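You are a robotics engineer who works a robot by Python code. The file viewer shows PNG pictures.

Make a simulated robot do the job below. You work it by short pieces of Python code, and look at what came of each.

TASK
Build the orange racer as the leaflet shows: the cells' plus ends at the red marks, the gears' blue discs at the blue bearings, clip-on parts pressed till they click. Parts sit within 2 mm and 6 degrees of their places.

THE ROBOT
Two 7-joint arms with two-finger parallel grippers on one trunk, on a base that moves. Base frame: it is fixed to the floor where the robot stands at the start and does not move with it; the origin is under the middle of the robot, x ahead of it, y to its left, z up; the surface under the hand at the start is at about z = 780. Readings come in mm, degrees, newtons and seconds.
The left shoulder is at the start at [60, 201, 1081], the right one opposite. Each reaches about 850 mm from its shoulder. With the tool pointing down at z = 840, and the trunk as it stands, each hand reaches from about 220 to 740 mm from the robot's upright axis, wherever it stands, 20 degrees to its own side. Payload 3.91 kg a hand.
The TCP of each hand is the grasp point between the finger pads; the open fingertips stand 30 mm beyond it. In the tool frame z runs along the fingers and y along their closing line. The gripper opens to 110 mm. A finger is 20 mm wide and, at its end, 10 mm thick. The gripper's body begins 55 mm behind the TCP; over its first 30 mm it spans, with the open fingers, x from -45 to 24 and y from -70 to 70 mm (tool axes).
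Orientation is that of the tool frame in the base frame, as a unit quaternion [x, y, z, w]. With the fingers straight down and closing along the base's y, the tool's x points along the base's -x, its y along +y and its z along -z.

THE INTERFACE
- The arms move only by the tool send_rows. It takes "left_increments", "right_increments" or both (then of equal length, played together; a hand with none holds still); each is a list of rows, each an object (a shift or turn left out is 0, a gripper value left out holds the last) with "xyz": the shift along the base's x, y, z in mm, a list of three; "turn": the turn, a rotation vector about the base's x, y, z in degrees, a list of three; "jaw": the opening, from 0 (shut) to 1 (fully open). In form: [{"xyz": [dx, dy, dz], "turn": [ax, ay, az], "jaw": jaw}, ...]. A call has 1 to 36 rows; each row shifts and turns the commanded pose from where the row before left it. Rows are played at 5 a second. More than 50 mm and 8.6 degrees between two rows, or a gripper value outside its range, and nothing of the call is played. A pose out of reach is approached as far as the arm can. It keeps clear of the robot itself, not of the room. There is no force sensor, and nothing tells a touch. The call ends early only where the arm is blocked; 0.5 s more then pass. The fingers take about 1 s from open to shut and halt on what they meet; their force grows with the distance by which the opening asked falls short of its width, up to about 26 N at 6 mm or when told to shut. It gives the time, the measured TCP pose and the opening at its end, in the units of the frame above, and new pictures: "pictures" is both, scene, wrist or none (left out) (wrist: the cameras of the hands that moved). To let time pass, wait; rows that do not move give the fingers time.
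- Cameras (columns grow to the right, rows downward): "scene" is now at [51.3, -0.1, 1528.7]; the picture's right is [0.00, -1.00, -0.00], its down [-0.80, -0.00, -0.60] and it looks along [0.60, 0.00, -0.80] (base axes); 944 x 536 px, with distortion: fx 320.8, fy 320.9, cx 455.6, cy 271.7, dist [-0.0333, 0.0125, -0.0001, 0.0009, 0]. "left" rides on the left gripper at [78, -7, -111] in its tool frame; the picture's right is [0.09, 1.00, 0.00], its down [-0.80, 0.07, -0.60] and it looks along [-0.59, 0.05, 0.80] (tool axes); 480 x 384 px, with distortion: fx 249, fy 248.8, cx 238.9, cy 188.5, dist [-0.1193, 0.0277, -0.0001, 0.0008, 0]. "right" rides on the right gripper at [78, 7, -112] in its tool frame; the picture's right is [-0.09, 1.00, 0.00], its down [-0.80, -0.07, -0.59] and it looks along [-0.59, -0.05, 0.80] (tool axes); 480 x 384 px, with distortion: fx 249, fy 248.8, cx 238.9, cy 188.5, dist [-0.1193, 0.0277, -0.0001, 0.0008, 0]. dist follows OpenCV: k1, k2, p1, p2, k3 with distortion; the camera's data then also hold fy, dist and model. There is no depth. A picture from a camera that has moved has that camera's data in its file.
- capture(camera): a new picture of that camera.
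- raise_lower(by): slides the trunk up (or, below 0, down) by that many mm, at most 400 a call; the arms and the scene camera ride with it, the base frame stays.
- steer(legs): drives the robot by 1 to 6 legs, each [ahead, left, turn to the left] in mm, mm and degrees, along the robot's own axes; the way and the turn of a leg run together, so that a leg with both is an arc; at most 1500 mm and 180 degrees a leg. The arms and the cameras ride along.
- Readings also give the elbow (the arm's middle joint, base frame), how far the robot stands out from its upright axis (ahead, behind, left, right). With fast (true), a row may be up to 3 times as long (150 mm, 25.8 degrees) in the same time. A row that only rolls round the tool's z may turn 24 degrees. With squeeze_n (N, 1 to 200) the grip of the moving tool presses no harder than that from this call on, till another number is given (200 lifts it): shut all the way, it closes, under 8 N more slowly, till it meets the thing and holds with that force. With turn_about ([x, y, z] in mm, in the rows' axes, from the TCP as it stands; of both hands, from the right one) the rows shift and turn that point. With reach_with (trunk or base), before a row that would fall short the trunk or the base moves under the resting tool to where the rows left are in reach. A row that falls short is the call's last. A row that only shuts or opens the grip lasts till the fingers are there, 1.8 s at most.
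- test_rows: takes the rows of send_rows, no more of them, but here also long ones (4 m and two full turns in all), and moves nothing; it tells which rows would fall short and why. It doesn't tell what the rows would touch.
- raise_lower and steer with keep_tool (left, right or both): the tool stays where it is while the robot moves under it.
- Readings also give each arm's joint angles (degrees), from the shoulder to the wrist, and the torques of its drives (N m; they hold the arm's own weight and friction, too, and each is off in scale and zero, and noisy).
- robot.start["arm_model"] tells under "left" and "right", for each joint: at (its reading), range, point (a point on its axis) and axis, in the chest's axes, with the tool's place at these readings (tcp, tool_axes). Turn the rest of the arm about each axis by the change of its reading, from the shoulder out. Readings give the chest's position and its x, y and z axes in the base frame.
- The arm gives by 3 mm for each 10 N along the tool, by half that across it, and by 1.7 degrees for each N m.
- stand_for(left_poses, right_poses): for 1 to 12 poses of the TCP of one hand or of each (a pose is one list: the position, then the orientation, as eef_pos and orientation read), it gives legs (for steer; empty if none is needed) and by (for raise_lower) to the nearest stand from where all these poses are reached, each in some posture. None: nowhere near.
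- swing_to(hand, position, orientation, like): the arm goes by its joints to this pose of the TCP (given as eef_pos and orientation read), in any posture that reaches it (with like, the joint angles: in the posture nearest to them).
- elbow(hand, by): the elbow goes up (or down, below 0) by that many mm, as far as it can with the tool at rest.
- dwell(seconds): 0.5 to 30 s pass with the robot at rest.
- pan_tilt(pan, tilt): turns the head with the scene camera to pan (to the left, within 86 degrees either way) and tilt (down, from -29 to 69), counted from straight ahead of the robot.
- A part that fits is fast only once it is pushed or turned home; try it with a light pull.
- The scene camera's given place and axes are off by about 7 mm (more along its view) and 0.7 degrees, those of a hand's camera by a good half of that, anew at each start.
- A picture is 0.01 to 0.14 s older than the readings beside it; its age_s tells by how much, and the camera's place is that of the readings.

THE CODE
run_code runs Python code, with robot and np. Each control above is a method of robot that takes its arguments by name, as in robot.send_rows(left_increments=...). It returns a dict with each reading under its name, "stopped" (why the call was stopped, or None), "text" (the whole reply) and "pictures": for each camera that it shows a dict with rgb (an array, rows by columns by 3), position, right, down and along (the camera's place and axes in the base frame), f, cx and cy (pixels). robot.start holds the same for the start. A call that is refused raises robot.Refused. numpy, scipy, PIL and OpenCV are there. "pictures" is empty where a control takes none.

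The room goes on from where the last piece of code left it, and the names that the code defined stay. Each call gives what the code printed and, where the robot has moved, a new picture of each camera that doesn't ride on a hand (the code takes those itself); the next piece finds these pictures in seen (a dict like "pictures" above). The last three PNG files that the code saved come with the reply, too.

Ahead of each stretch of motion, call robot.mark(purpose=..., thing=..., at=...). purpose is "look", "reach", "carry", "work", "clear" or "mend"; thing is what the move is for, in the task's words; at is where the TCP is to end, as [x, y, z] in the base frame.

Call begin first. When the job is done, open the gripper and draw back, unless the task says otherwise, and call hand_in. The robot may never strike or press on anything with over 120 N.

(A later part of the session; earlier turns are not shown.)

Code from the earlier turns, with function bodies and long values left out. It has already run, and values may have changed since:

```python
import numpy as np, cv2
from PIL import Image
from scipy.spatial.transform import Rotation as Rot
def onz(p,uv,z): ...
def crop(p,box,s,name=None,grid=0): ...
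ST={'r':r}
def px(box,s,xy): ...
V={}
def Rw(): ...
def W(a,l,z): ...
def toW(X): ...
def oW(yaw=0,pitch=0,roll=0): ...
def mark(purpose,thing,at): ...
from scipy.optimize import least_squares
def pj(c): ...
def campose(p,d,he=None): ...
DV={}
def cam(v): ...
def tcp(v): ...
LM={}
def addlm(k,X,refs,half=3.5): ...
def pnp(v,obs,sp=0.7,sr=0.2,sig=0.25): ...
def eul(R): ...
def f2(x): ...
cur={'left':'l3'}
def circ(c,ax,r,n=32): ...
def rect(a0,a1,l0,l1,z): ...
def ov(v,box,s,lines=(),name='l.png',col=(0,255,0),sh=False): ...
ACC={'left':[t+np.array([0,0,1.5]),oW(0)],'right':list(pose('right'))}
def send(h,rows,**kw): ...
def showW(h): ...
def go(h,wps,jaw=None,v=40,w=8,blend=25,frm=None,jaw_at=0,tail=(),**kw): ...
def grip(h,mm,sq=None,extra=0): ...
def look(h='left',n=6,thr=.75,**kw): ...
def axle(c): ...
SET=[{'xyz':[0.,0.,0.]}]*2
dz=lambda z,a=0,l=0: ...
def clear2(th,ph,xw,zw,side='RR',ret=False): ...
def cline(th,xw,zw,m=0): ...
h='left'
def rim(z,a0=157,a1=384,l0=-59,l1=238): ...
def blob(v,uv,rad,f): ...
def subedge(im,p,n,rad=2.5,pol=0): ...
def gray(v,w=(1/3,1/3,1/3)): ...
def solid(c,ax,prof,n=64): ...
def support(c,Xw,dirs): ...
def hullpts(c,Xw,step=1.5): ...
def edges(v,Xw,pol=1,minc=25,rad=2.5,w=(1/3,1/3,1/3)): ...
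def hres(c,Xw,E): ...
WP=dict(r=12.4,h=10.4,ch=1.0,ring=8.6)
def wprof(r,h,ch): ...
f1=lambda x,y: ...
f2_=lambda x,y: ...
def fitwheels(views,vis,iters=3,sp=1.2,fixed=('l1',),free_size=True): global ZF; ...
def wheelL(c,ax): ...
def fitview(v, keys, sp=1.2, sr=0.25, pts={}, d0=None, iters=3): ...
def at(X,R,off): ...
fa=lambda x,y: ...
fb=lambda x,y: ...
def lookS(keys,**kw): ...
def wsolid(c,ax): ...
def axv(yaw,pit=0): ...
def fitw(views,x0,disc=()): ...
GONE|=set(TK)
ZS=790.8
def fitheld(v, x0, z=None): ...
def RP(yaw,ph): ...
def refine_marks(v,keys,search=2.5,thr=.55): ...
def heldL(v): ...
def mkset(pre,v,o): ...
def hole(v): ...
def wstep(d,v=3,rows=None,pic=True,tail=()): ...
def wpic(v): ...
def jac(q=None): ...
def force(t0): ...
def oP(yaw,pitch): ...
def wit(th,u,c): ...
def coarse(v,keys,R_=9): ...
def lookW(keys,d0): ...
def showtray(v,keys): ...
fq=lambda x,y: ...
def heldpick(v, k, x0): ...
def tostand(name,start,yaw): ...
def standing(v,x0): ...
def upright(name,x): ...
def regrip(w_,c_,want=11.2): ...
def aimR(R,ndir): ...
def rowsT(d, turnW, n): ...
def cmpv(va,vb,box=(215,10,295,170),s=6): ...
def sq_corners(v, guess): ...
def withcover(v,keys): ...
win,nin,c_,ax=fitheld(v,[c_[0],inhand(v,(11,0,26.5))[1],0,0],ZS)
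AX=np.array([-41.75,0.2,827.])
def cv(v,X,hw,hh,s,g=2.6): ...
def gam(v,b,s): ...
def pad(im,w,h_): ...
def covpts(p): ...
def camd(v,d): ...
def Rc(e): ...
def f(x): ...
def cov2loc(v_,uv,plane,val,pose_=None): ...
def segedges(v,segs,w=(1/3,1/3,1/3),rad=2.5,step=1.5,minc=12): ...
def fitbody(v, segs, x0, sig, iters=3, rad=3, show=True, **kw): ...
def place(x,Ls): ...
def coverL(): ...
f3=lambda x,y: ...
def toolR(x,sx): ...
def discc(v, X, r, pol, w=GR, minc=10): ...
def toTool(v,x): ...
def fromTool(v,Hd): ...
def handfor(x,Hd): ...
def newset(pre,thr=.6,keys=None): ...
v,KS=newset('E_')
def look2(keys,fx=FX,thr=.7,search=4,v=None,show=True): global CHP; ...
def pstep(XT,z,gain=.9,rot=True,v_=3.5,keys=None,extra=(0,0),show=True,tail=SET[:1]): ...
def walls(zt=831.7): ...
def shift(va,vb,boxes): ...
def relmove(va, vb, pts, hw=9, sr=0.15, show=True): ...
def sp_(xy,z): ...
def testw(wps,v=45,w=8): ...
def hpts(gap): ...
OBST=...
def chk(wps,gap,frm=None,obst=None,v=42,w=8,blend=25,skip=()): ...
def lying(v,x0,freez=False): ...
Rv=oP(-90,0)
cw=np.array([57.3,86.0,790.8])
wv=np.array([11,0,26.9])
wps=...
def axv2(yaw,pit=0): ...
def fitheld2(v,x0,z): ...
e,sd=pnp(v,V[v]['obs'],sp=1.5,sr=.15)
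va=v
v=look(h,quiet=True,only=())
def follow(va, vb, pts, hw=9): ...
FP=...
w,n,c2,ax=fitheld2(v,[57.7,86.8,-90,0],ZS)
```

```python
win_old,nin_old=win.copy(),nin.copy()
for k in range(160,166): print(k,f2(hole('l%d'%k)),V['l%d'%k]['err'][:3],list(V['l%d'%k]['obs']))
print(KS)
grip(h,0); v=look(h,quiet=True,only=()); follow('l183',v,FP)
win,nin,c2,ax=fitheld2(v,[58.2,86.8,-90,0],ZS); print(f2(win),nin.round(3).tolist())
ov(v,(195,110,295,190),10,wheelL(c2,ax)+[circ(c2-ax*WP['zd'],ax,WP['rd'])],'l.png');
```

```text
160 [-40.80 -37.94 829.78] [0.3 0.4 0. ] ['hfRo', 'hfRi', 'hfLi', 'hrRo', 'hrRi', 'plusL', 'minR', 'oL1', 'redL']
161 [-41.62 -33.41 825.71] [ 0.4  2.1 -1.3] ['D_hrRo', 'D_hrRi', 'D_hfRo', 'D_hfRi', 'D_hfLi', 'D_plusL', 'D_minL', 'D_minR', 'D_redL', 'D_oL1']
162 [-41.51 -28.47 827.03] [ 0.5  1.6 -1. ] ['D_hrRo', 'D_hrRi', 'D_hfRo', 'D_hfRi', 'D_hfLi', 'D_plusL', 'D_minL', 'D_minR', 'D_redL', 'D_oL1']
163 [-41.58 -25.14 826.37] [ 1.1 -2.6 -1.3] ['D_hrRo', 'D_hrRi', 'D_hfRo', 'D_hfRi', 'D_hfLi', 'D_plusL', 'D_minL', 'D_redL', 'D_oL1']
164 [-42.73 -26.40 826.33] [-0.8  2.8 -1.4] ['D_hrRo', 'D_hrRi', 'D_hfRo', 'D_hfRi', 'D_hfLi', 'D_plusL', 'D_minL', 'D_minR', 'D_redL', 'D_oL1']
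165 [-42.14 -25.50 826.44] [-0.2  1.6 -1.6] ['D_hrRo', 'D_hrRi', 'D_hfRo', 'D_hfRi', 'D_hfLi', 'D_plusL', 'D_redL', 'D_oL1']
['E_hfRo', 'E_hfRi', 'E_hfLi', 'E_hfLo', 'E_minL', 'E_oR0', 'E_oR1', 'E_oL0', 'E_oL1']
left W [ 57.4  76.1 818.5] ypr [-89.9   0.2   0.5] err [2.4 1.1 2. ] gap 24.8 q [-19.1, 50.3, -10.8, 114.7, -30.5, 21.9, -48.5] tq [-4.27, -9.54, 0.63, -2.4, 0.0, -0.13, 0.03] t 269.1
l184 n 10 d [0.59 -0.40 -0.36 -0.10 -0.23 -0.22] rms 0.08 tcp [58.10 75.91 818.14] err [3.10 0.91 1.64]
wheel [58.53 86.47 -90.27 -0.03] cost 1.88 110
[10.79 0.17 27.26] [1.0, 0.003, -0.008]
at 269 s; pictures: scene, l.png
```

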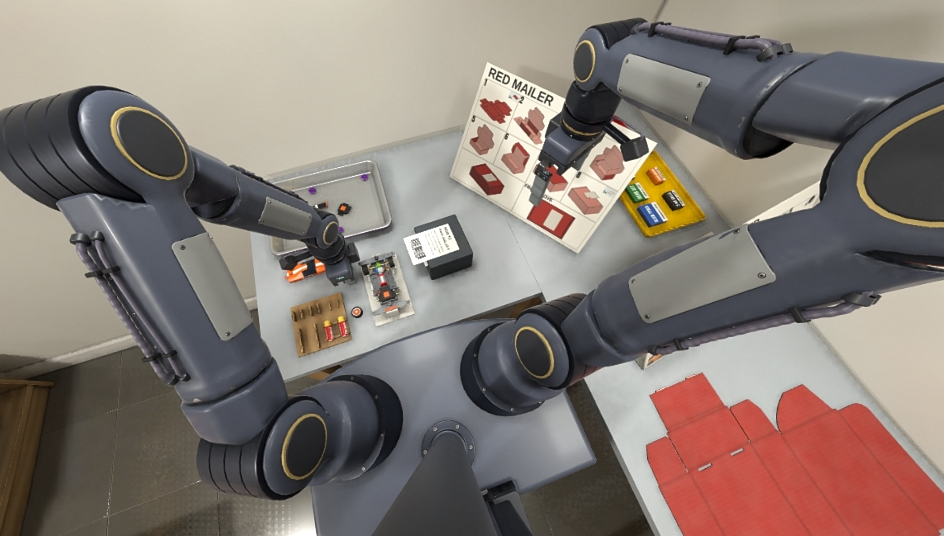

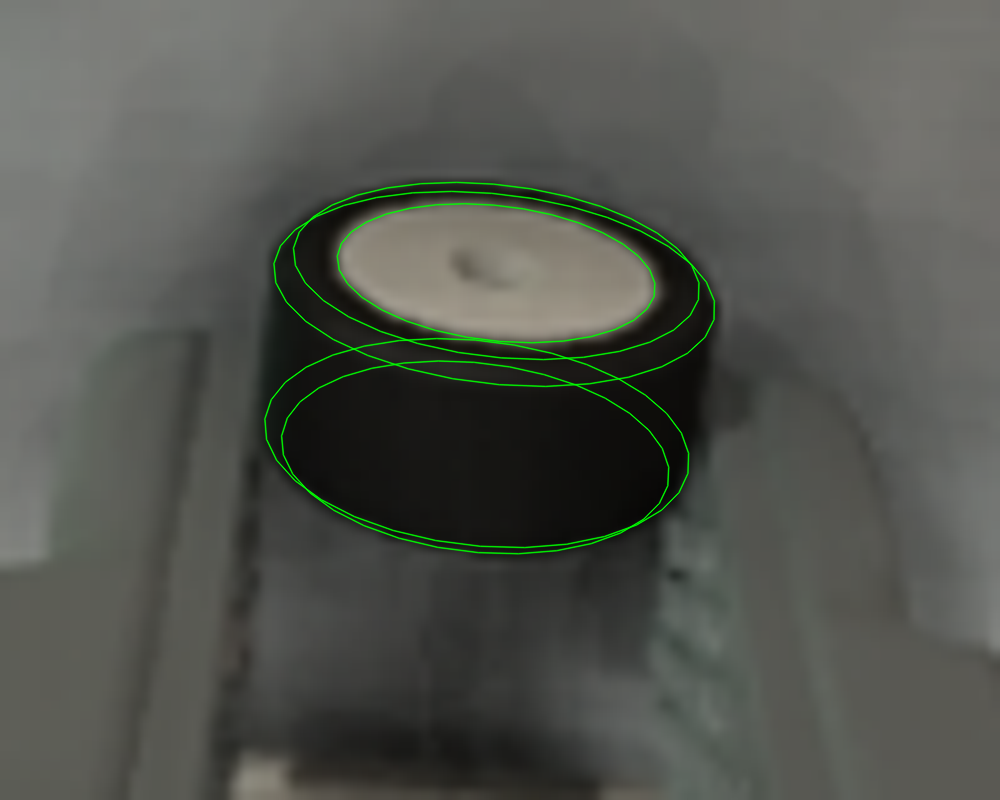

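```python
KS=[k for k in LM if k.startswith('D_')]; print(KS)
RA=aimR(oW(-90,-27),np.array([0,1.,0])); off=win+nin*WP['zd']
p0,R0=ACC[h]
wps=[(p0+[0,0,62],R0),(at((20,45,872),oW(-90,-10),off),oW(-90,-10)),(at((-38,-42,868),RA,off),RA),(at((-41.8,-42,840),RA,off),RA),(at((-41.8,-38.5,828),RA,off),RA)]
ob2={k:b for k,b in OBST.items() if k not in('mid','bumpF')}; print(chk(wps,25,obst=ob2))
mark('mend','right front wheel back onto its axle',at((-41.8,-25.2,827),RA,off))
go(h,wps,v=32,w=7,blend=25,tail=SET)
v=lookS(KS,search=5); print(f2(hole(v)),V[v]['err']); wpic(v)
```

```text
['D_hrRo', 'D_hrRi', 'D_hfRo', 'D_hfRi', 'D_hfLi', 'D_plusL', 'D_minL', 'D_minR', 'D_redL', 'D_oL1']
{'bumpR': (7.3, 'f'), 'wheelsR': (13.6, 'f'), 'plate': (19.6, 'f'), 'table': (13.4, 'f'), 'board': (24.8, 'f'), 'body': (21.4, 'f'), 'label': (18.2, 'f2')}
left W [-41.1 -52.2 856.8] ypr [-89.7   0.1  -0.1] err [0.8 3.2 1.8] gap 24.7 q [-44.8, 50.6, -6.4, 120.4, -26.0, 24.5, -23.9] tq [-3.24, -8.87, 0.69, -3.13, 0.02, 0.01, 0.03] t 271.6
l185 tip [-41.96 -51.62 825.83] ypr [-90.48 0.47 0.27] sd [0.08 0.08 0.38] d [-0.81 1.04 -0.98 -0.48 -0.26 -0.83] n 7 bad [] rms [0.10]
[-41.65 -34.96 828.54] [-0.3  4.   0.8 -0.9 -0.5 -0.6]
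at 272 s; pictures: scene, l.png
```

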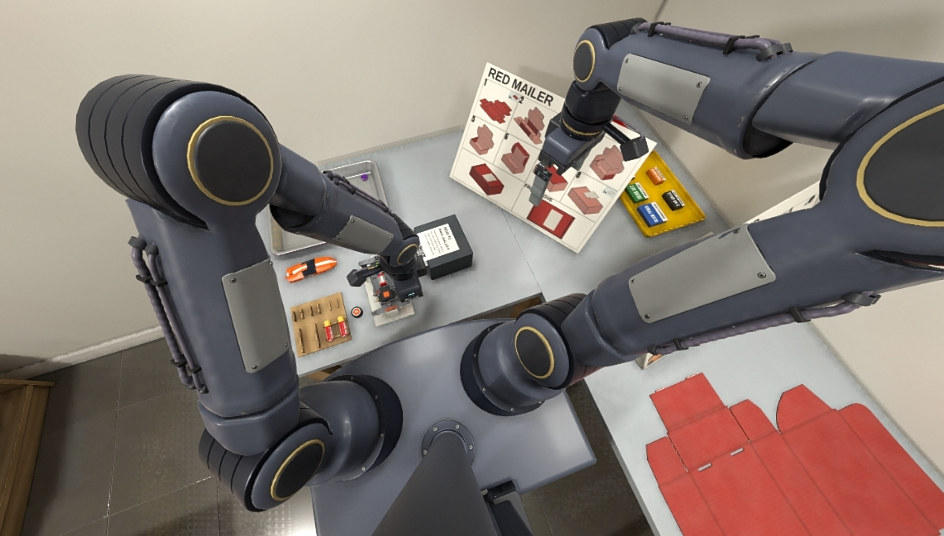

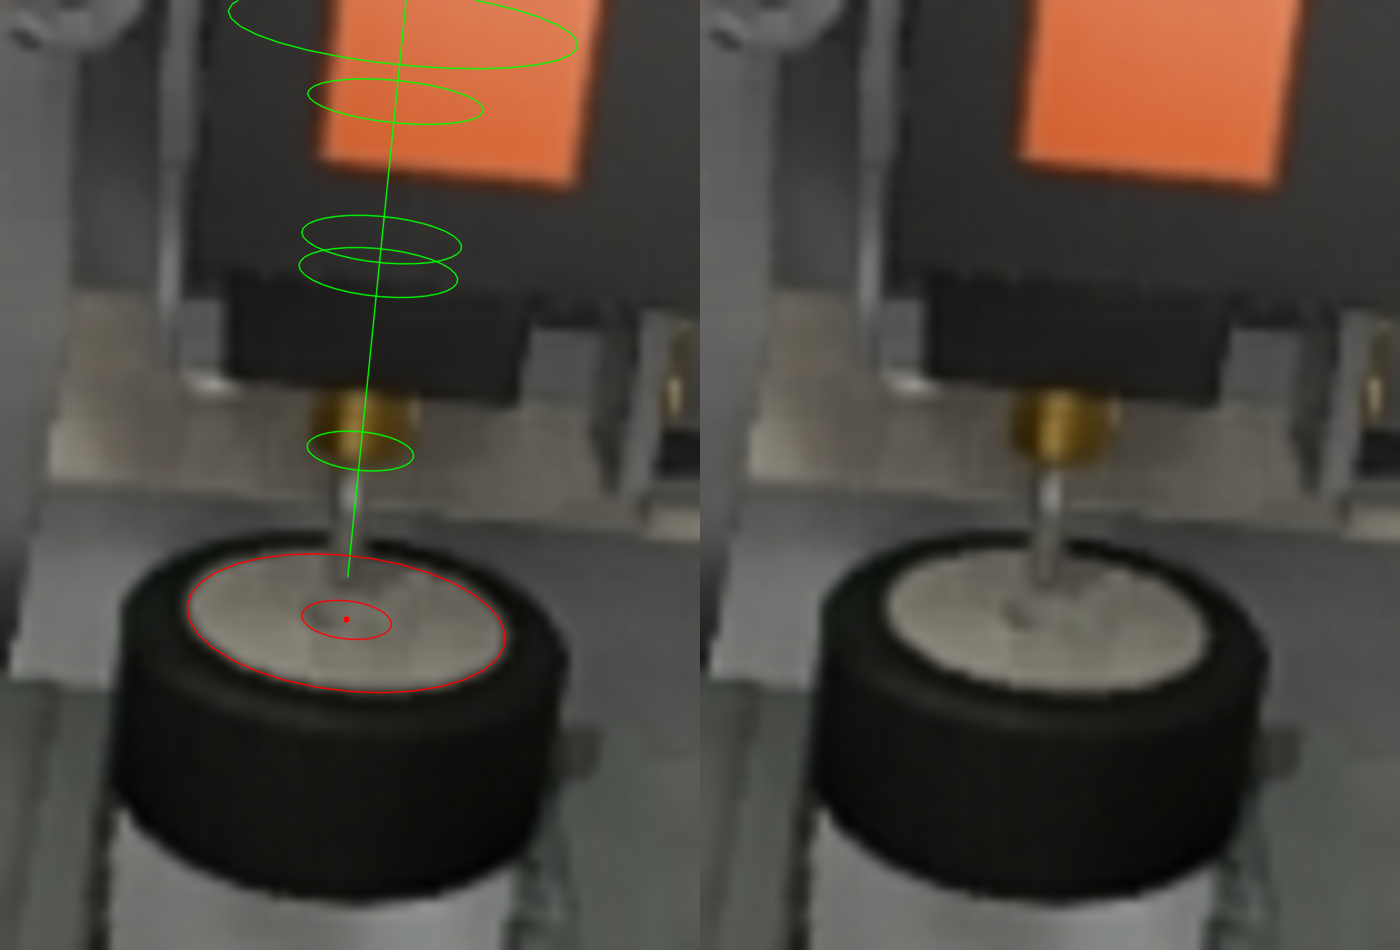

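```python
r1=rowsT([0,-2.2,0],[0,6,0],1); send(h,r1); rows=rowsT([0,0,-1.2],[0,21,0],4)
print(eul(Rot.from_rotvec(Rw().apply([0,21,0]),degrees=True)*ACC[h][1]))
assert eul(Rot.from_rotvec(Rw().apply([0,21,0]),degrees=True)*ACC[h][1])[1]<-20
b=wstep([0,-2.2,-1.2],rows=rows,tail=SET[:1])
```

```text
[-89.8 -27.   -0.7]
l186 cmd [0.00 -2.20 -1.20] got [0.85 -3.41 -0.91] hole [-40.81 -38.37 827.63] ypr [-90.82 -26.41 0.45] n 10 err [0.59 2.65 1.25] gap 24.7 tq [-4.49, -10.47, 2.03, -3.03, 0.25, 0.44, -0.02]
at 274 s; pictures: scene, l.png
```

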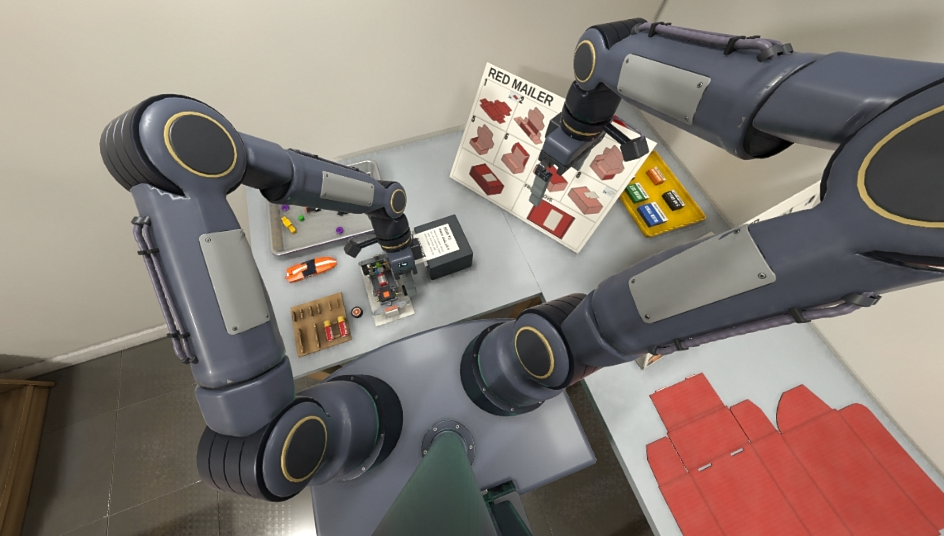

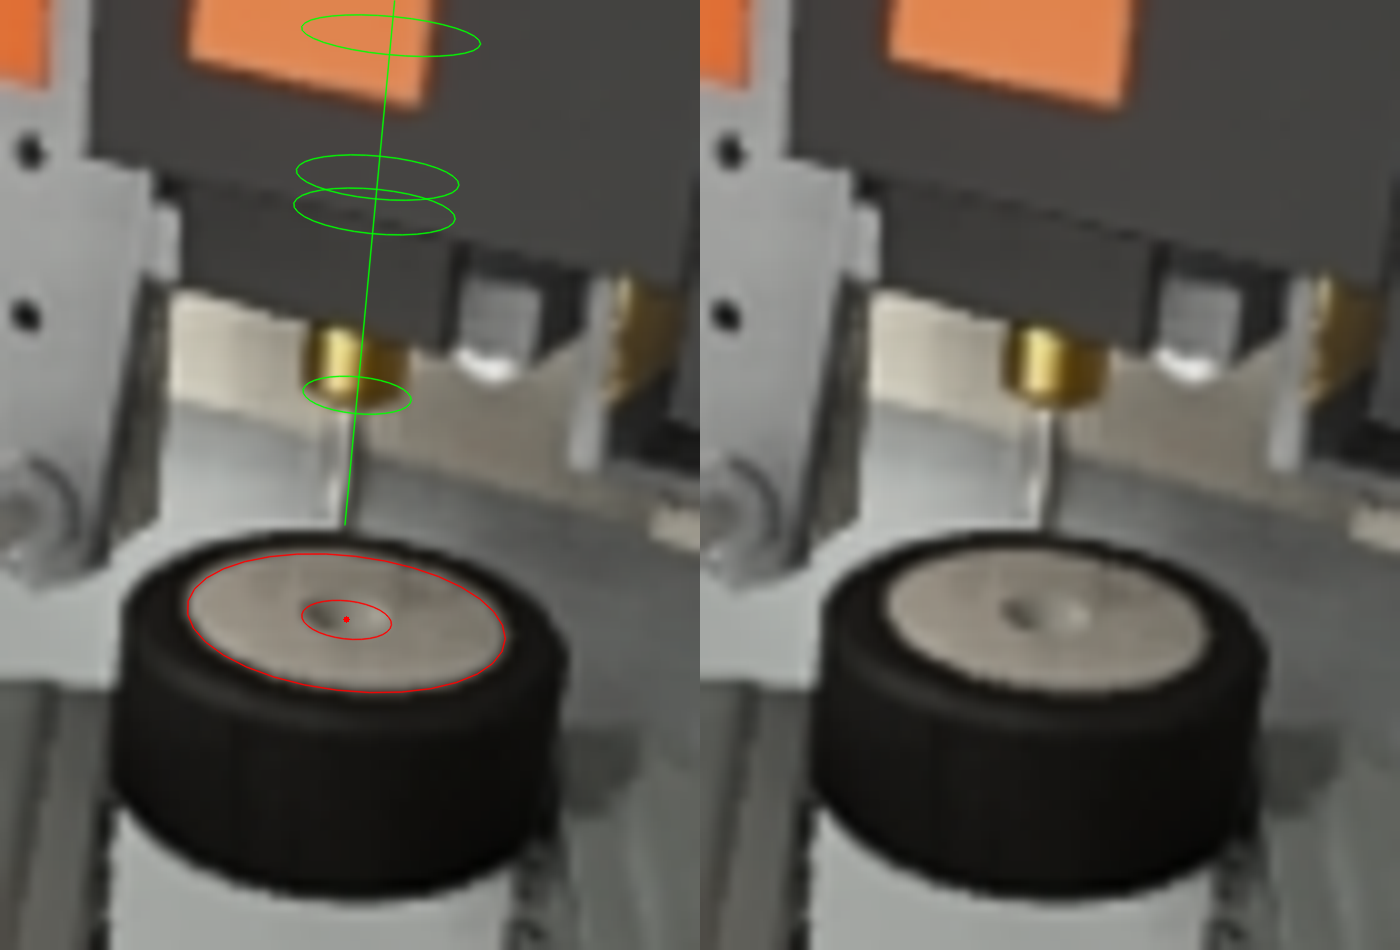

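```python
d=[-0.8,5.0,-0.7]; b=wstep(d,rows=rowsT(d,[0,0,0.7],2),tail=SET[:1])
```

```text
l187 cmd [-0.80 5.00 -0.70] got [-1.67 6.09 -0.17] hole [-42.48 -32.28 827.45] ypr [-90.01 -26.31 -0.05] n 10 err [-0.35 3.53 1.67] gap 24.7 tq [-4.33, -10.73, 1.87, -2.57, 0.18, 0.32, 0.07]
at 275 s; pictures: scene, l.png
```

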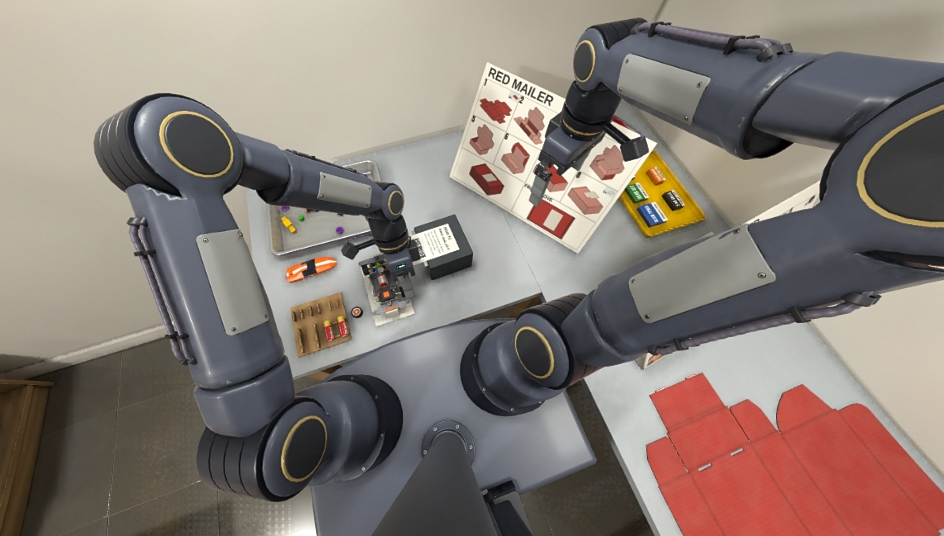

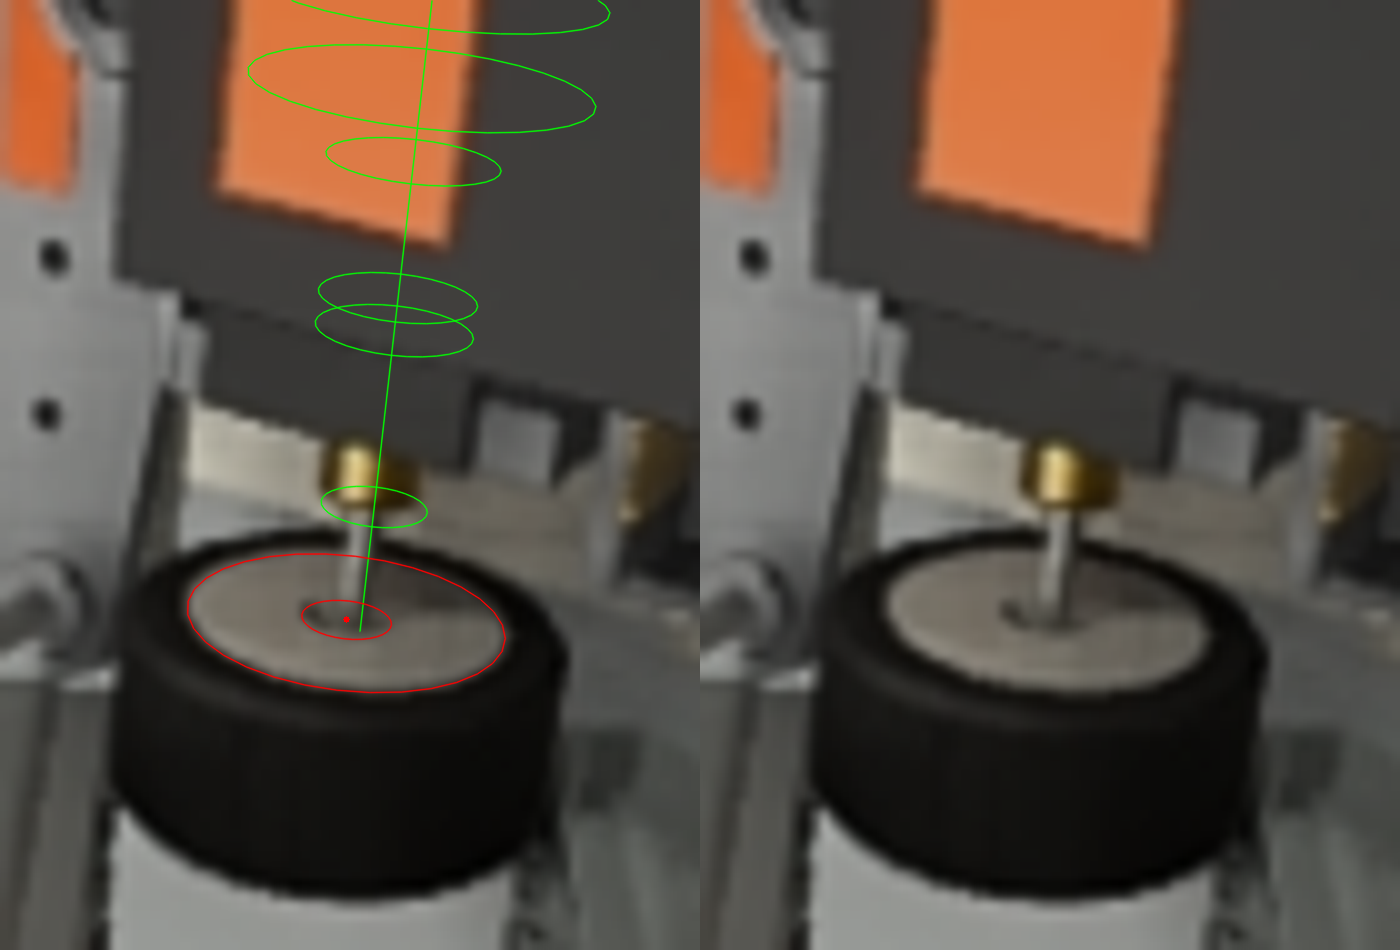

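```python
TQ0=list(ST['r']['left_joint torques'])
b=wstep([0.5,4.2,-0.5],v=2.2,tail=SET[:1]); print(f2(force(TQ0)))
```

```text
l188 cmd [0.50 4.20 -0.50] got [1.13 2.26 -0.65] hole [-41.34 -30.02 826.81] ypr [-89.34 -26.11 -0.25] n 10 err [0.36 1.63 1.51] gap 24.7 tq [-4.2, -10.51, 1.57, -3.02, 0.07, 0.43, 0.01]
[0.33 0.59 -0.11]
at 276 s; pictures: scene, l.png
```

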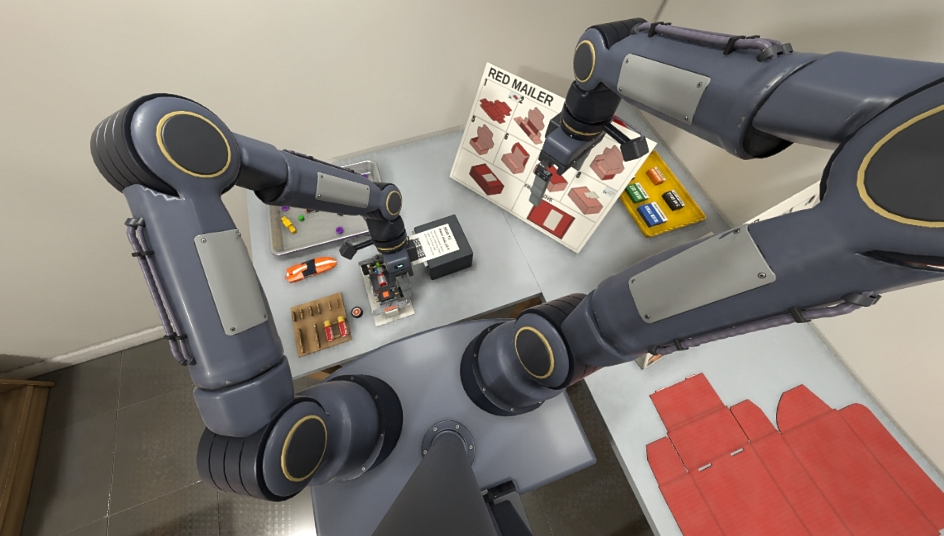

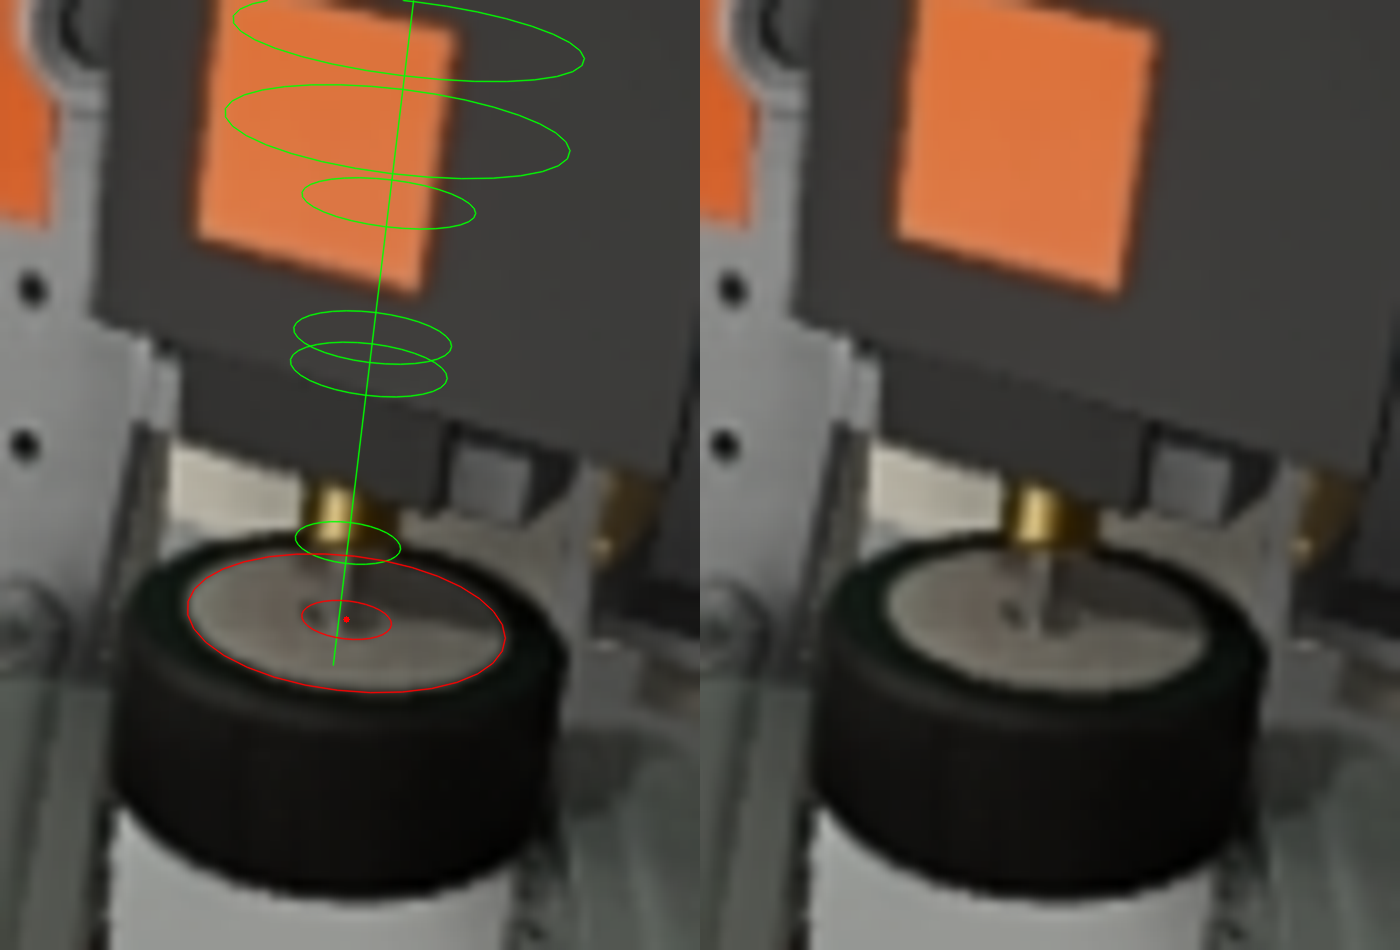

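```python
b=wstep([-0.2,8.8,-0.1],v=2.3,tail=SET[:1]); print(f2(force(TQ0)))
```

```text
l189 cmd [-0.20 8.80 -0.10] got [-0.28 4.67 -1.25] hole [-41.62 -25.35 825.56] ypr [-88.14 -26.39 -0.27] n 9 err [0.75 -2.25 0.30] gap 24.7 tq [-1.82, -11.07, -1.15, -1.43, -1.06, 1.57, 0.05]
[1.25 8.75 0.40]
at 277 s; pictures: scene, l.png
```

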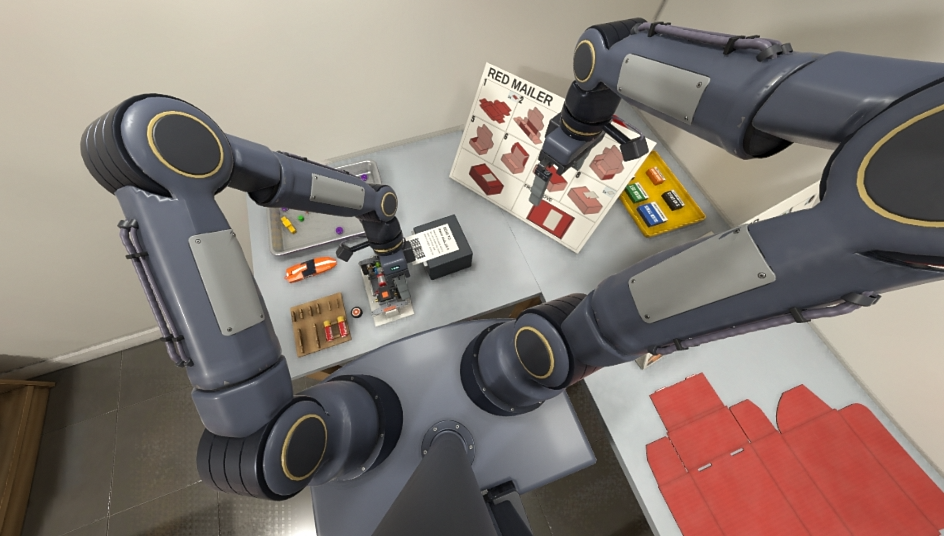

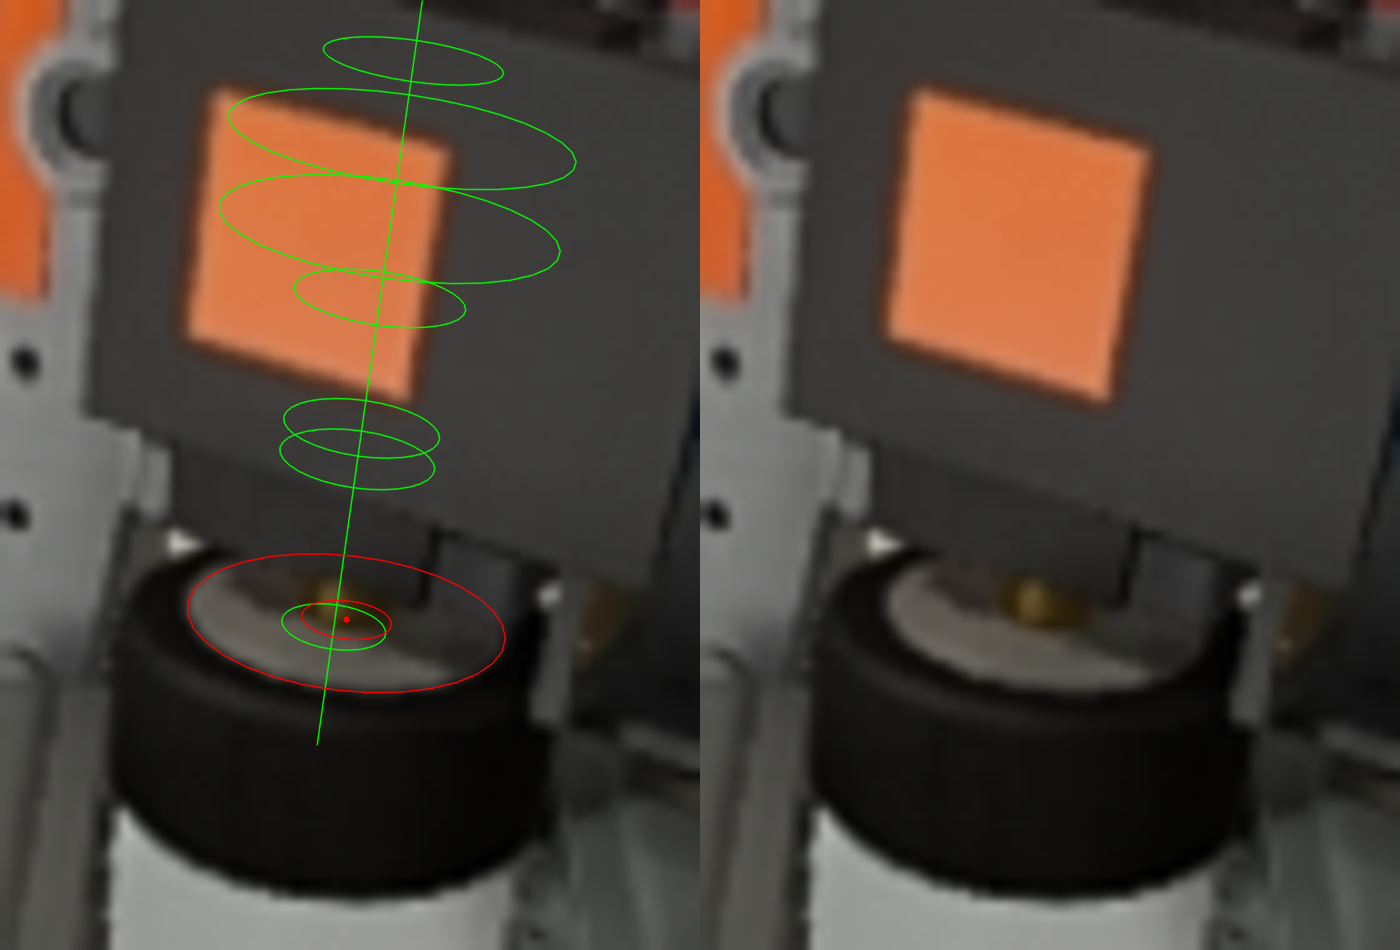

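```python
vp=cur[h]; b=wstep([0,-7.6,0],v=3.9,tail=SET[:1],pic=False); print(f2(force(TQ0)))
Image.fromarray(np.hstack([np.array(crop(V[x],(215,100,275,160),6)) for x in(vp,cur[h],'l163','l164')])).save('l.png')
```

```text
l190 cmd [0.00 -7.60 0.00] got [-0.08 -0.32 -0.04] hole [-41.70 -25.67 825.52] ypr [-89.23 -26.12 -0.42] n 10 err [0.22 4.73 0.28] gap 24.7 tq [-4.59, -10.96, 1.27, -5.07, -0.21, -0.24, 0.0]
[3.55 -0.69 -0.90]
at 277 s; pictures: scene, l.png
```

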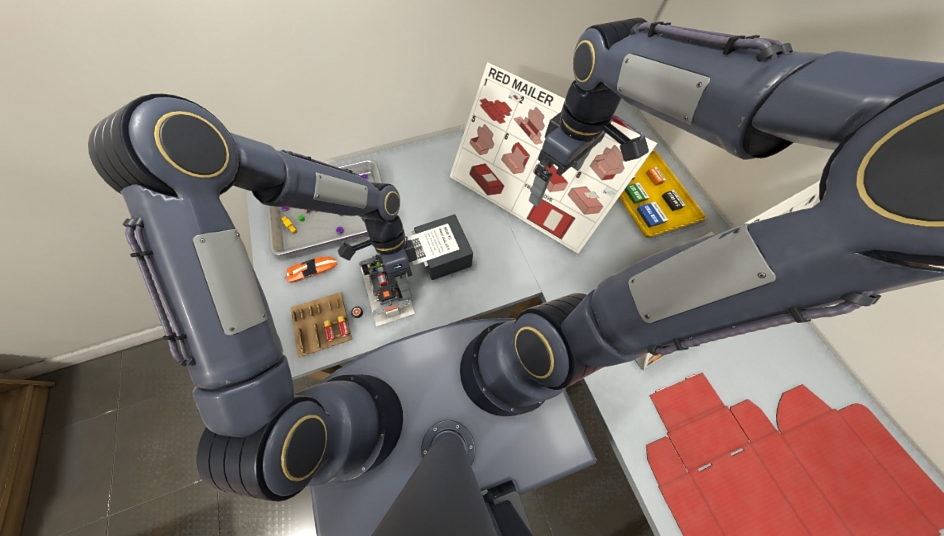

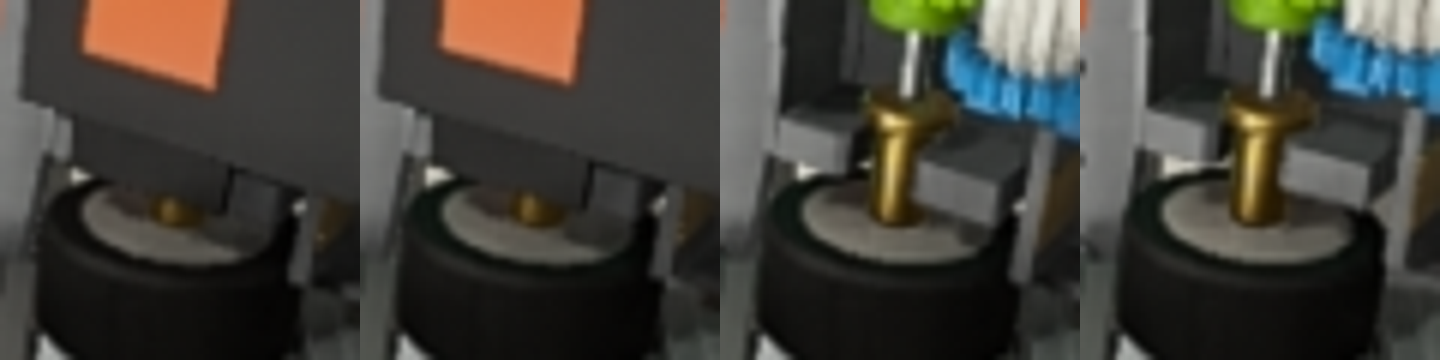

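```python
print(toW(V['l189']['tcp']),toW(V['l190']['tcp']))
ov('l190',(0,0,480,260),3,[],'l.png');
```

```text
[-29.1 -40.  852.6] [-29.9 -43.3 851.1]
at 277 s; pictures: l.png
```

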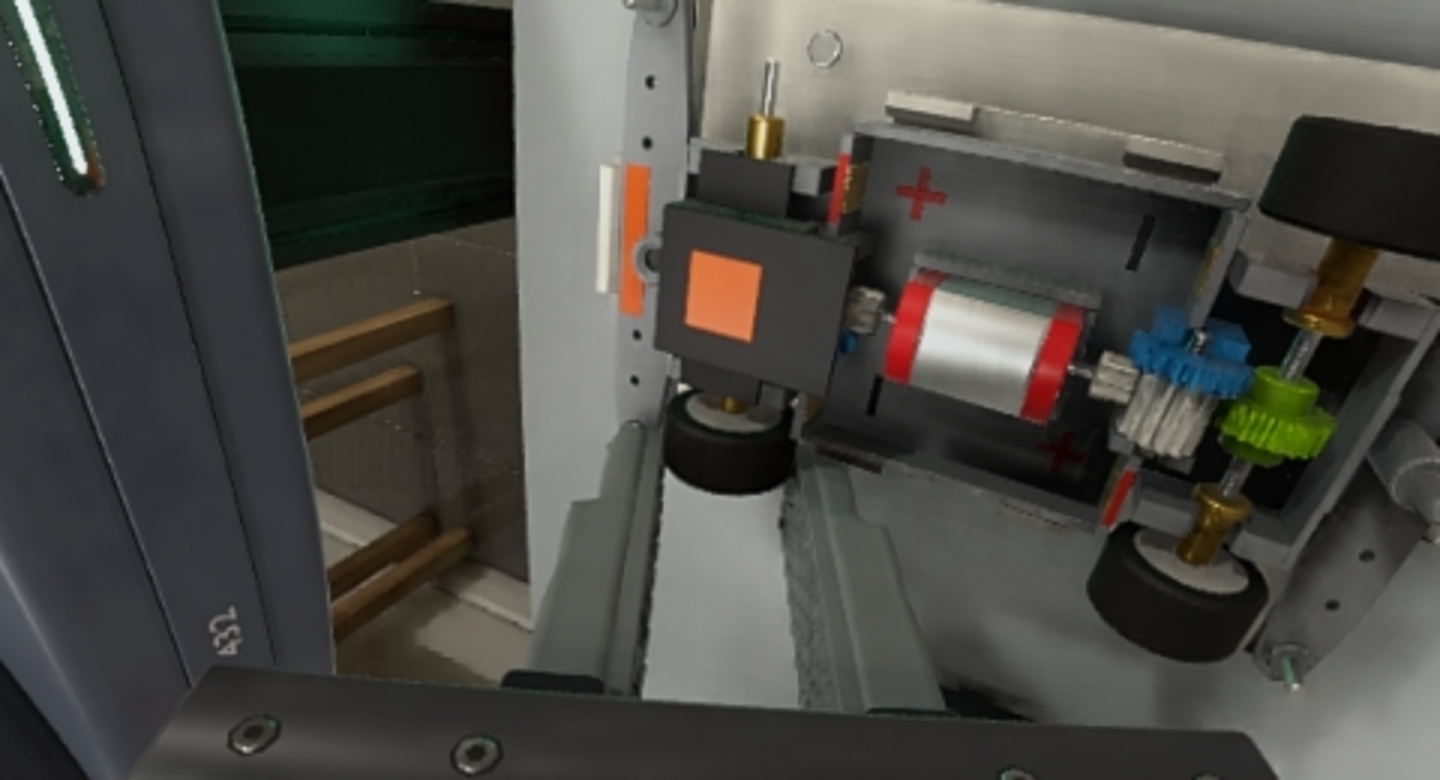

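```python
def relpt(va,vb,pts,X,**kw):
    d=relmove(va,vb,pts,show=False,**kw); t,R_=tcp(va); o=W(*X)-t
    return Rw().inv().apply(d[:3]+np.cross(np.radians(d[3:]),o))
stand=[(203,58,826),(201,94,826),(299,34,823),(324,39,823),(378,51,823),(405,56,823),(275,19,781.5),(345,175,823)]
chas=[(216,30,821),(215,50,821),(212,113,821),(211,128,821),(307,67,820),(379,83,820),(291,133,820),(353,152,820),(243,88,840),(250,112,840),(281,62,831),(455,186,821)]
hh=hole('l189')
print('vs stand',f2(relpt('l189','l190',stand,hh,hw=6,sr=2)),'vs chassis',f2(relpt('l189','l190',chas,hh,hw=6,sr=2)))
print('188->190 vs stand',f2(hole('l190')-hole('l188')))
shift('l189','l190',dict(block=(196,52,206,100),tab=(294,28,328,42),orange=(208,54,219,108),cover=(226,80,258,118),lefttip=(245,15,265,52),wheel=(222,140,265,168)))
```

```text
vs stand [0.96 -1.60 0.37] vs chassis [-0.02 -0.24 0.23]
188->190 vs stand [-0.35 4.36 -1.29]
{'block': ('[-0.41 -3.86]', 0.978), 'tab': None, 'orange': ('[-0.77 -0.12]', 0.922), 'cover': ('[-0.56 -0.83]', 0.996), 'lefttip': ('[-0.53 -0.07]', 0.965), 'wheel': ('[0.09 -0.00]', 0.998)}
at 277 s; pictures: none, as the robot has not moved
```

```python
x=toW(onz(cam('l184'),[(86,139.5)],790.3)[0]); print(x); x=lying('l184',(x[0],x[1],784.15)); WL=np.array([x[0],x[1],784.15])
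print(lying('l176',WL))
RwL=oP(-75,43); winL=np.array([3.9,0,29.8]); GwL=at(WL,RwL,winL); hovL=GwL-RwL.apply([0,0,12])+[0,0,12]
p0,R0=ACC[h]; p0=p0+Rw().apply([0,1.2,0])
wps=[(p0+Rw().apply([1,-13,1]),R0),(p0+Rw().apply([6,-15,52]),R0),(W(-35,35,905),oP(-82,12)),(GwL-RwL.apply([0,0,35])+[0,0,32],oP(-77,36)),(hovL,RwL)]
ob2={k:b for k,b in OBST.items() if k not in('mid','bumpF')}; ob2.update(car=(-58,58,-25,25,778,841))
print(chk(wps,31,frm=(p0,R0),obst=ob2,blend=12)); print(chk([(GwL,RwL)],31,frm=(hovL,RwL)))
```

```text
[-37.   83.3 790.3]
lying [-36.52 82.15 784.15] 0.39 97
lying [-37.43 82.69 784.15] 2.48 61
[-37.4  82.7 784.1]
{'label': (6.2, 'f2'), 'table': (22.0, 'f'), 'car': (13.9, 'f2'), 'holders': (10.8, 'f'), 'cells': (16.5, 'f'), 'board': (18.6, 'f')}
{'bumpF': (19.1, 'f'), 'plate': (20.3, 'f'), 'table': (1.2, 'f'), 'cells': (7.5, 'f2'), 'board': (9.1, 'f'), 'holders': (2.4, 'f2')}
at 277 s; pictures: none, as the robot has not moved
```

```python
mark('clear','right front wheel',wps[1][0])
send(h,[dz(0,0,1.2),{'jaw':31/110.}]); showW(h)
mark('mend','fallen front wheel (left side)',GwL)
go(h,wps,v=34,w=7.5,blend=12,tail=SET)
v=look(h,quiet=True,only=()); print(V[v]['err'])
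ov(v,(60,0,420,250),4,wheelL(WL,np.array([0,0,1.]))+[rect(-85.4,85.4,-47.5,47.5,781.2)]+axle(AX)+place([-39.9,0,839.9,180,0,0],coverL()),'l.png');
```

```text
left W [-27.6 -43.4 851.4] ypr [-89.1 -26.8  -0.6] err [2.3 2.5 1.8] gap 30.7 q [-20.5, 58.1, 8.5, 103.1, -13.8, 52.9, -44.9] tq [-4.49, -10.35, 1.97, -2.69, 0.21, 0.32, 0.06] t 278.6
left W [-43.1 108.  831.6] ypr [-74.6   0.3  43.2] err [0.  1.1 2.2] gap 30.7 q [58.7, 50.0, 32.8, 137.8, -11.9, 0.8, -99.7] tq [-2.51, -8.14, 2.49, 2.77, -0.05, 0.1, 0.04] t 281.7
[ 0.   1.1  2.2 -0.1 -0.4  0.4]
at 282 s; pictures: scene, l.png
```

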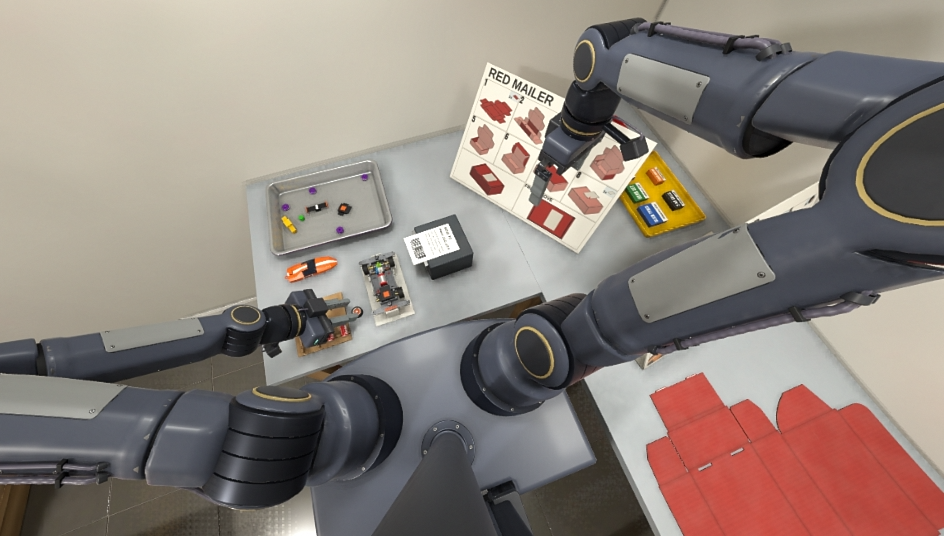

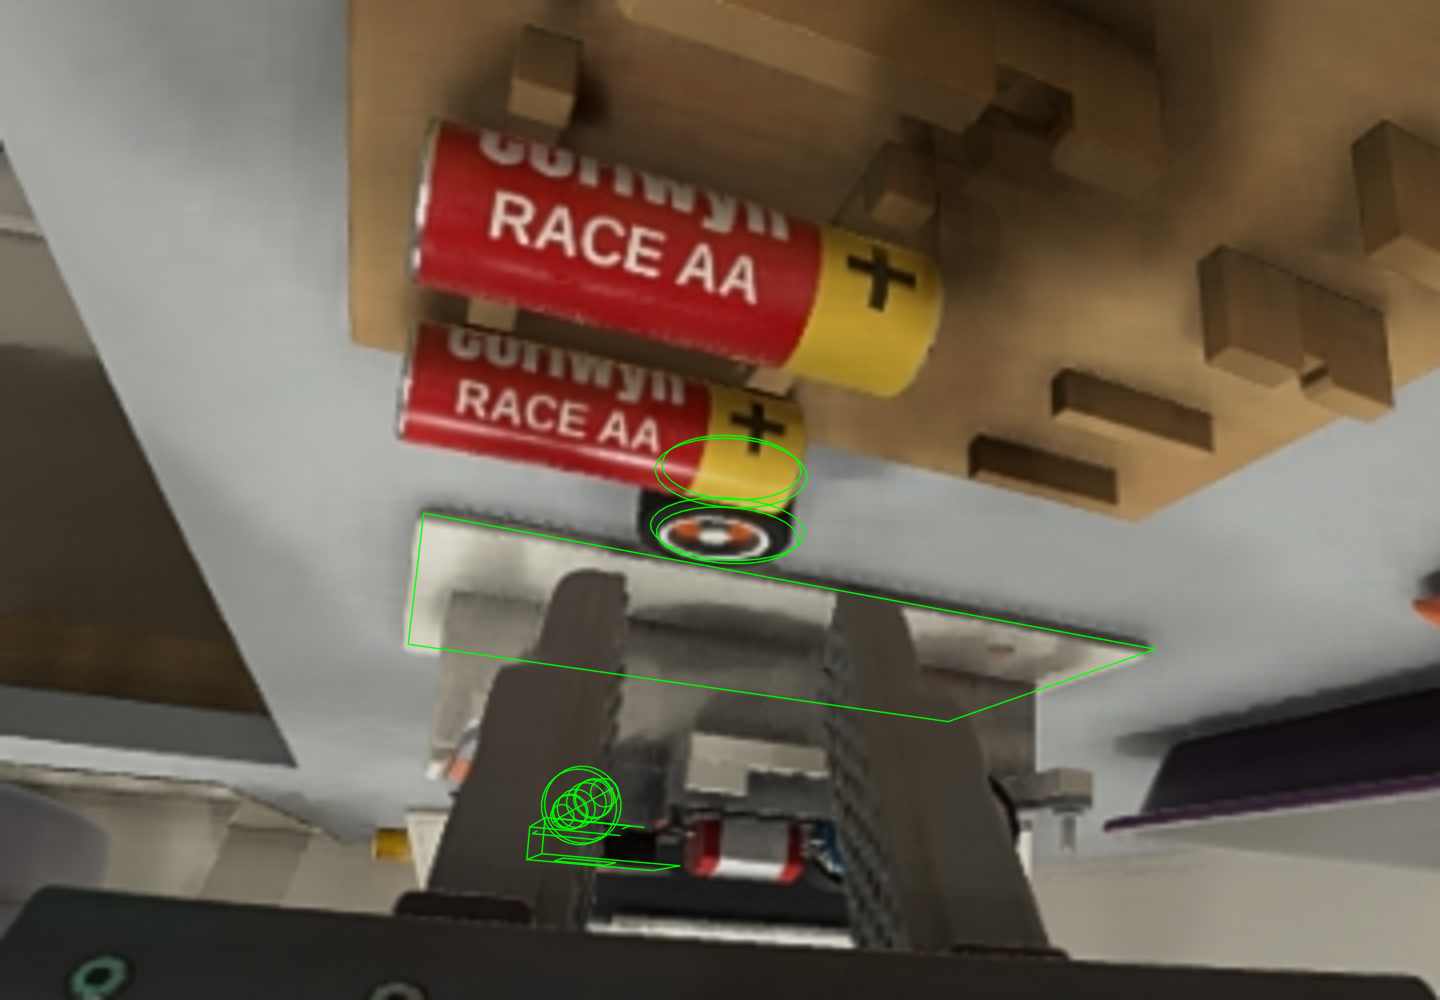

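```python
c=cam(v); uv=px((60,0),4,(713,536)); Xr=toW(onz(c,[uv],790.2)[0]); print('ring centre',Xr,'vs',WL)
# keep the range from the top view, take the sideways part from this one
yl=Rw().inv().apply(RwL.apply([0,1,0])); side_=(Xr-WL)@yl; print(side_)
t,R_=tcp(v); WL2=WL+yl*side_; d=at(WL2,R_,winL)-t+[0,0,.3]; print(f2(Rw().inv().apply(d)))
go(h,[(ACC[h][0]+d*[.85,.85,.45],RwL),(ACC[h][0]+d,RwL)],v=9,blend=6,tail=SET[:1])
v=look(h,quiet=True,only=()); t,R_=tcp(v); print(f2(R_.inv().apply(W(*WL2)-t)),V[v]['err'])
ov(v,(150,90,330,220),7,wheelL(WL2,np.array([0,0,1.]))+[rect(-85.4,85.4,-47.5,47.5,781.2)],'l.png');
```

```text
ring centre [-38.6  81.2 790.2] vs [-36.5  82.1 784.1]
-2.2532752278865877
[-0.37 -9.55 -22.77]
left W [-41.3 101.9 808.1] ypr [-74.6   0.3  43.2] err [2.2 4.5 1.5] gap 30.4 q [56.5, 55.1, 29.1, 136.0, -13.5, -2.9, -100.6] tq [-3.36, -8.04, 1.53, 4.3, 0.05, 0.14, 0.07] t 283.0
[1.62 -2.99 31.33] [ 2.2  4.5  1.5 -0.1 -0.4  0.4]
at 283 s; pictures: scene, l.png
```

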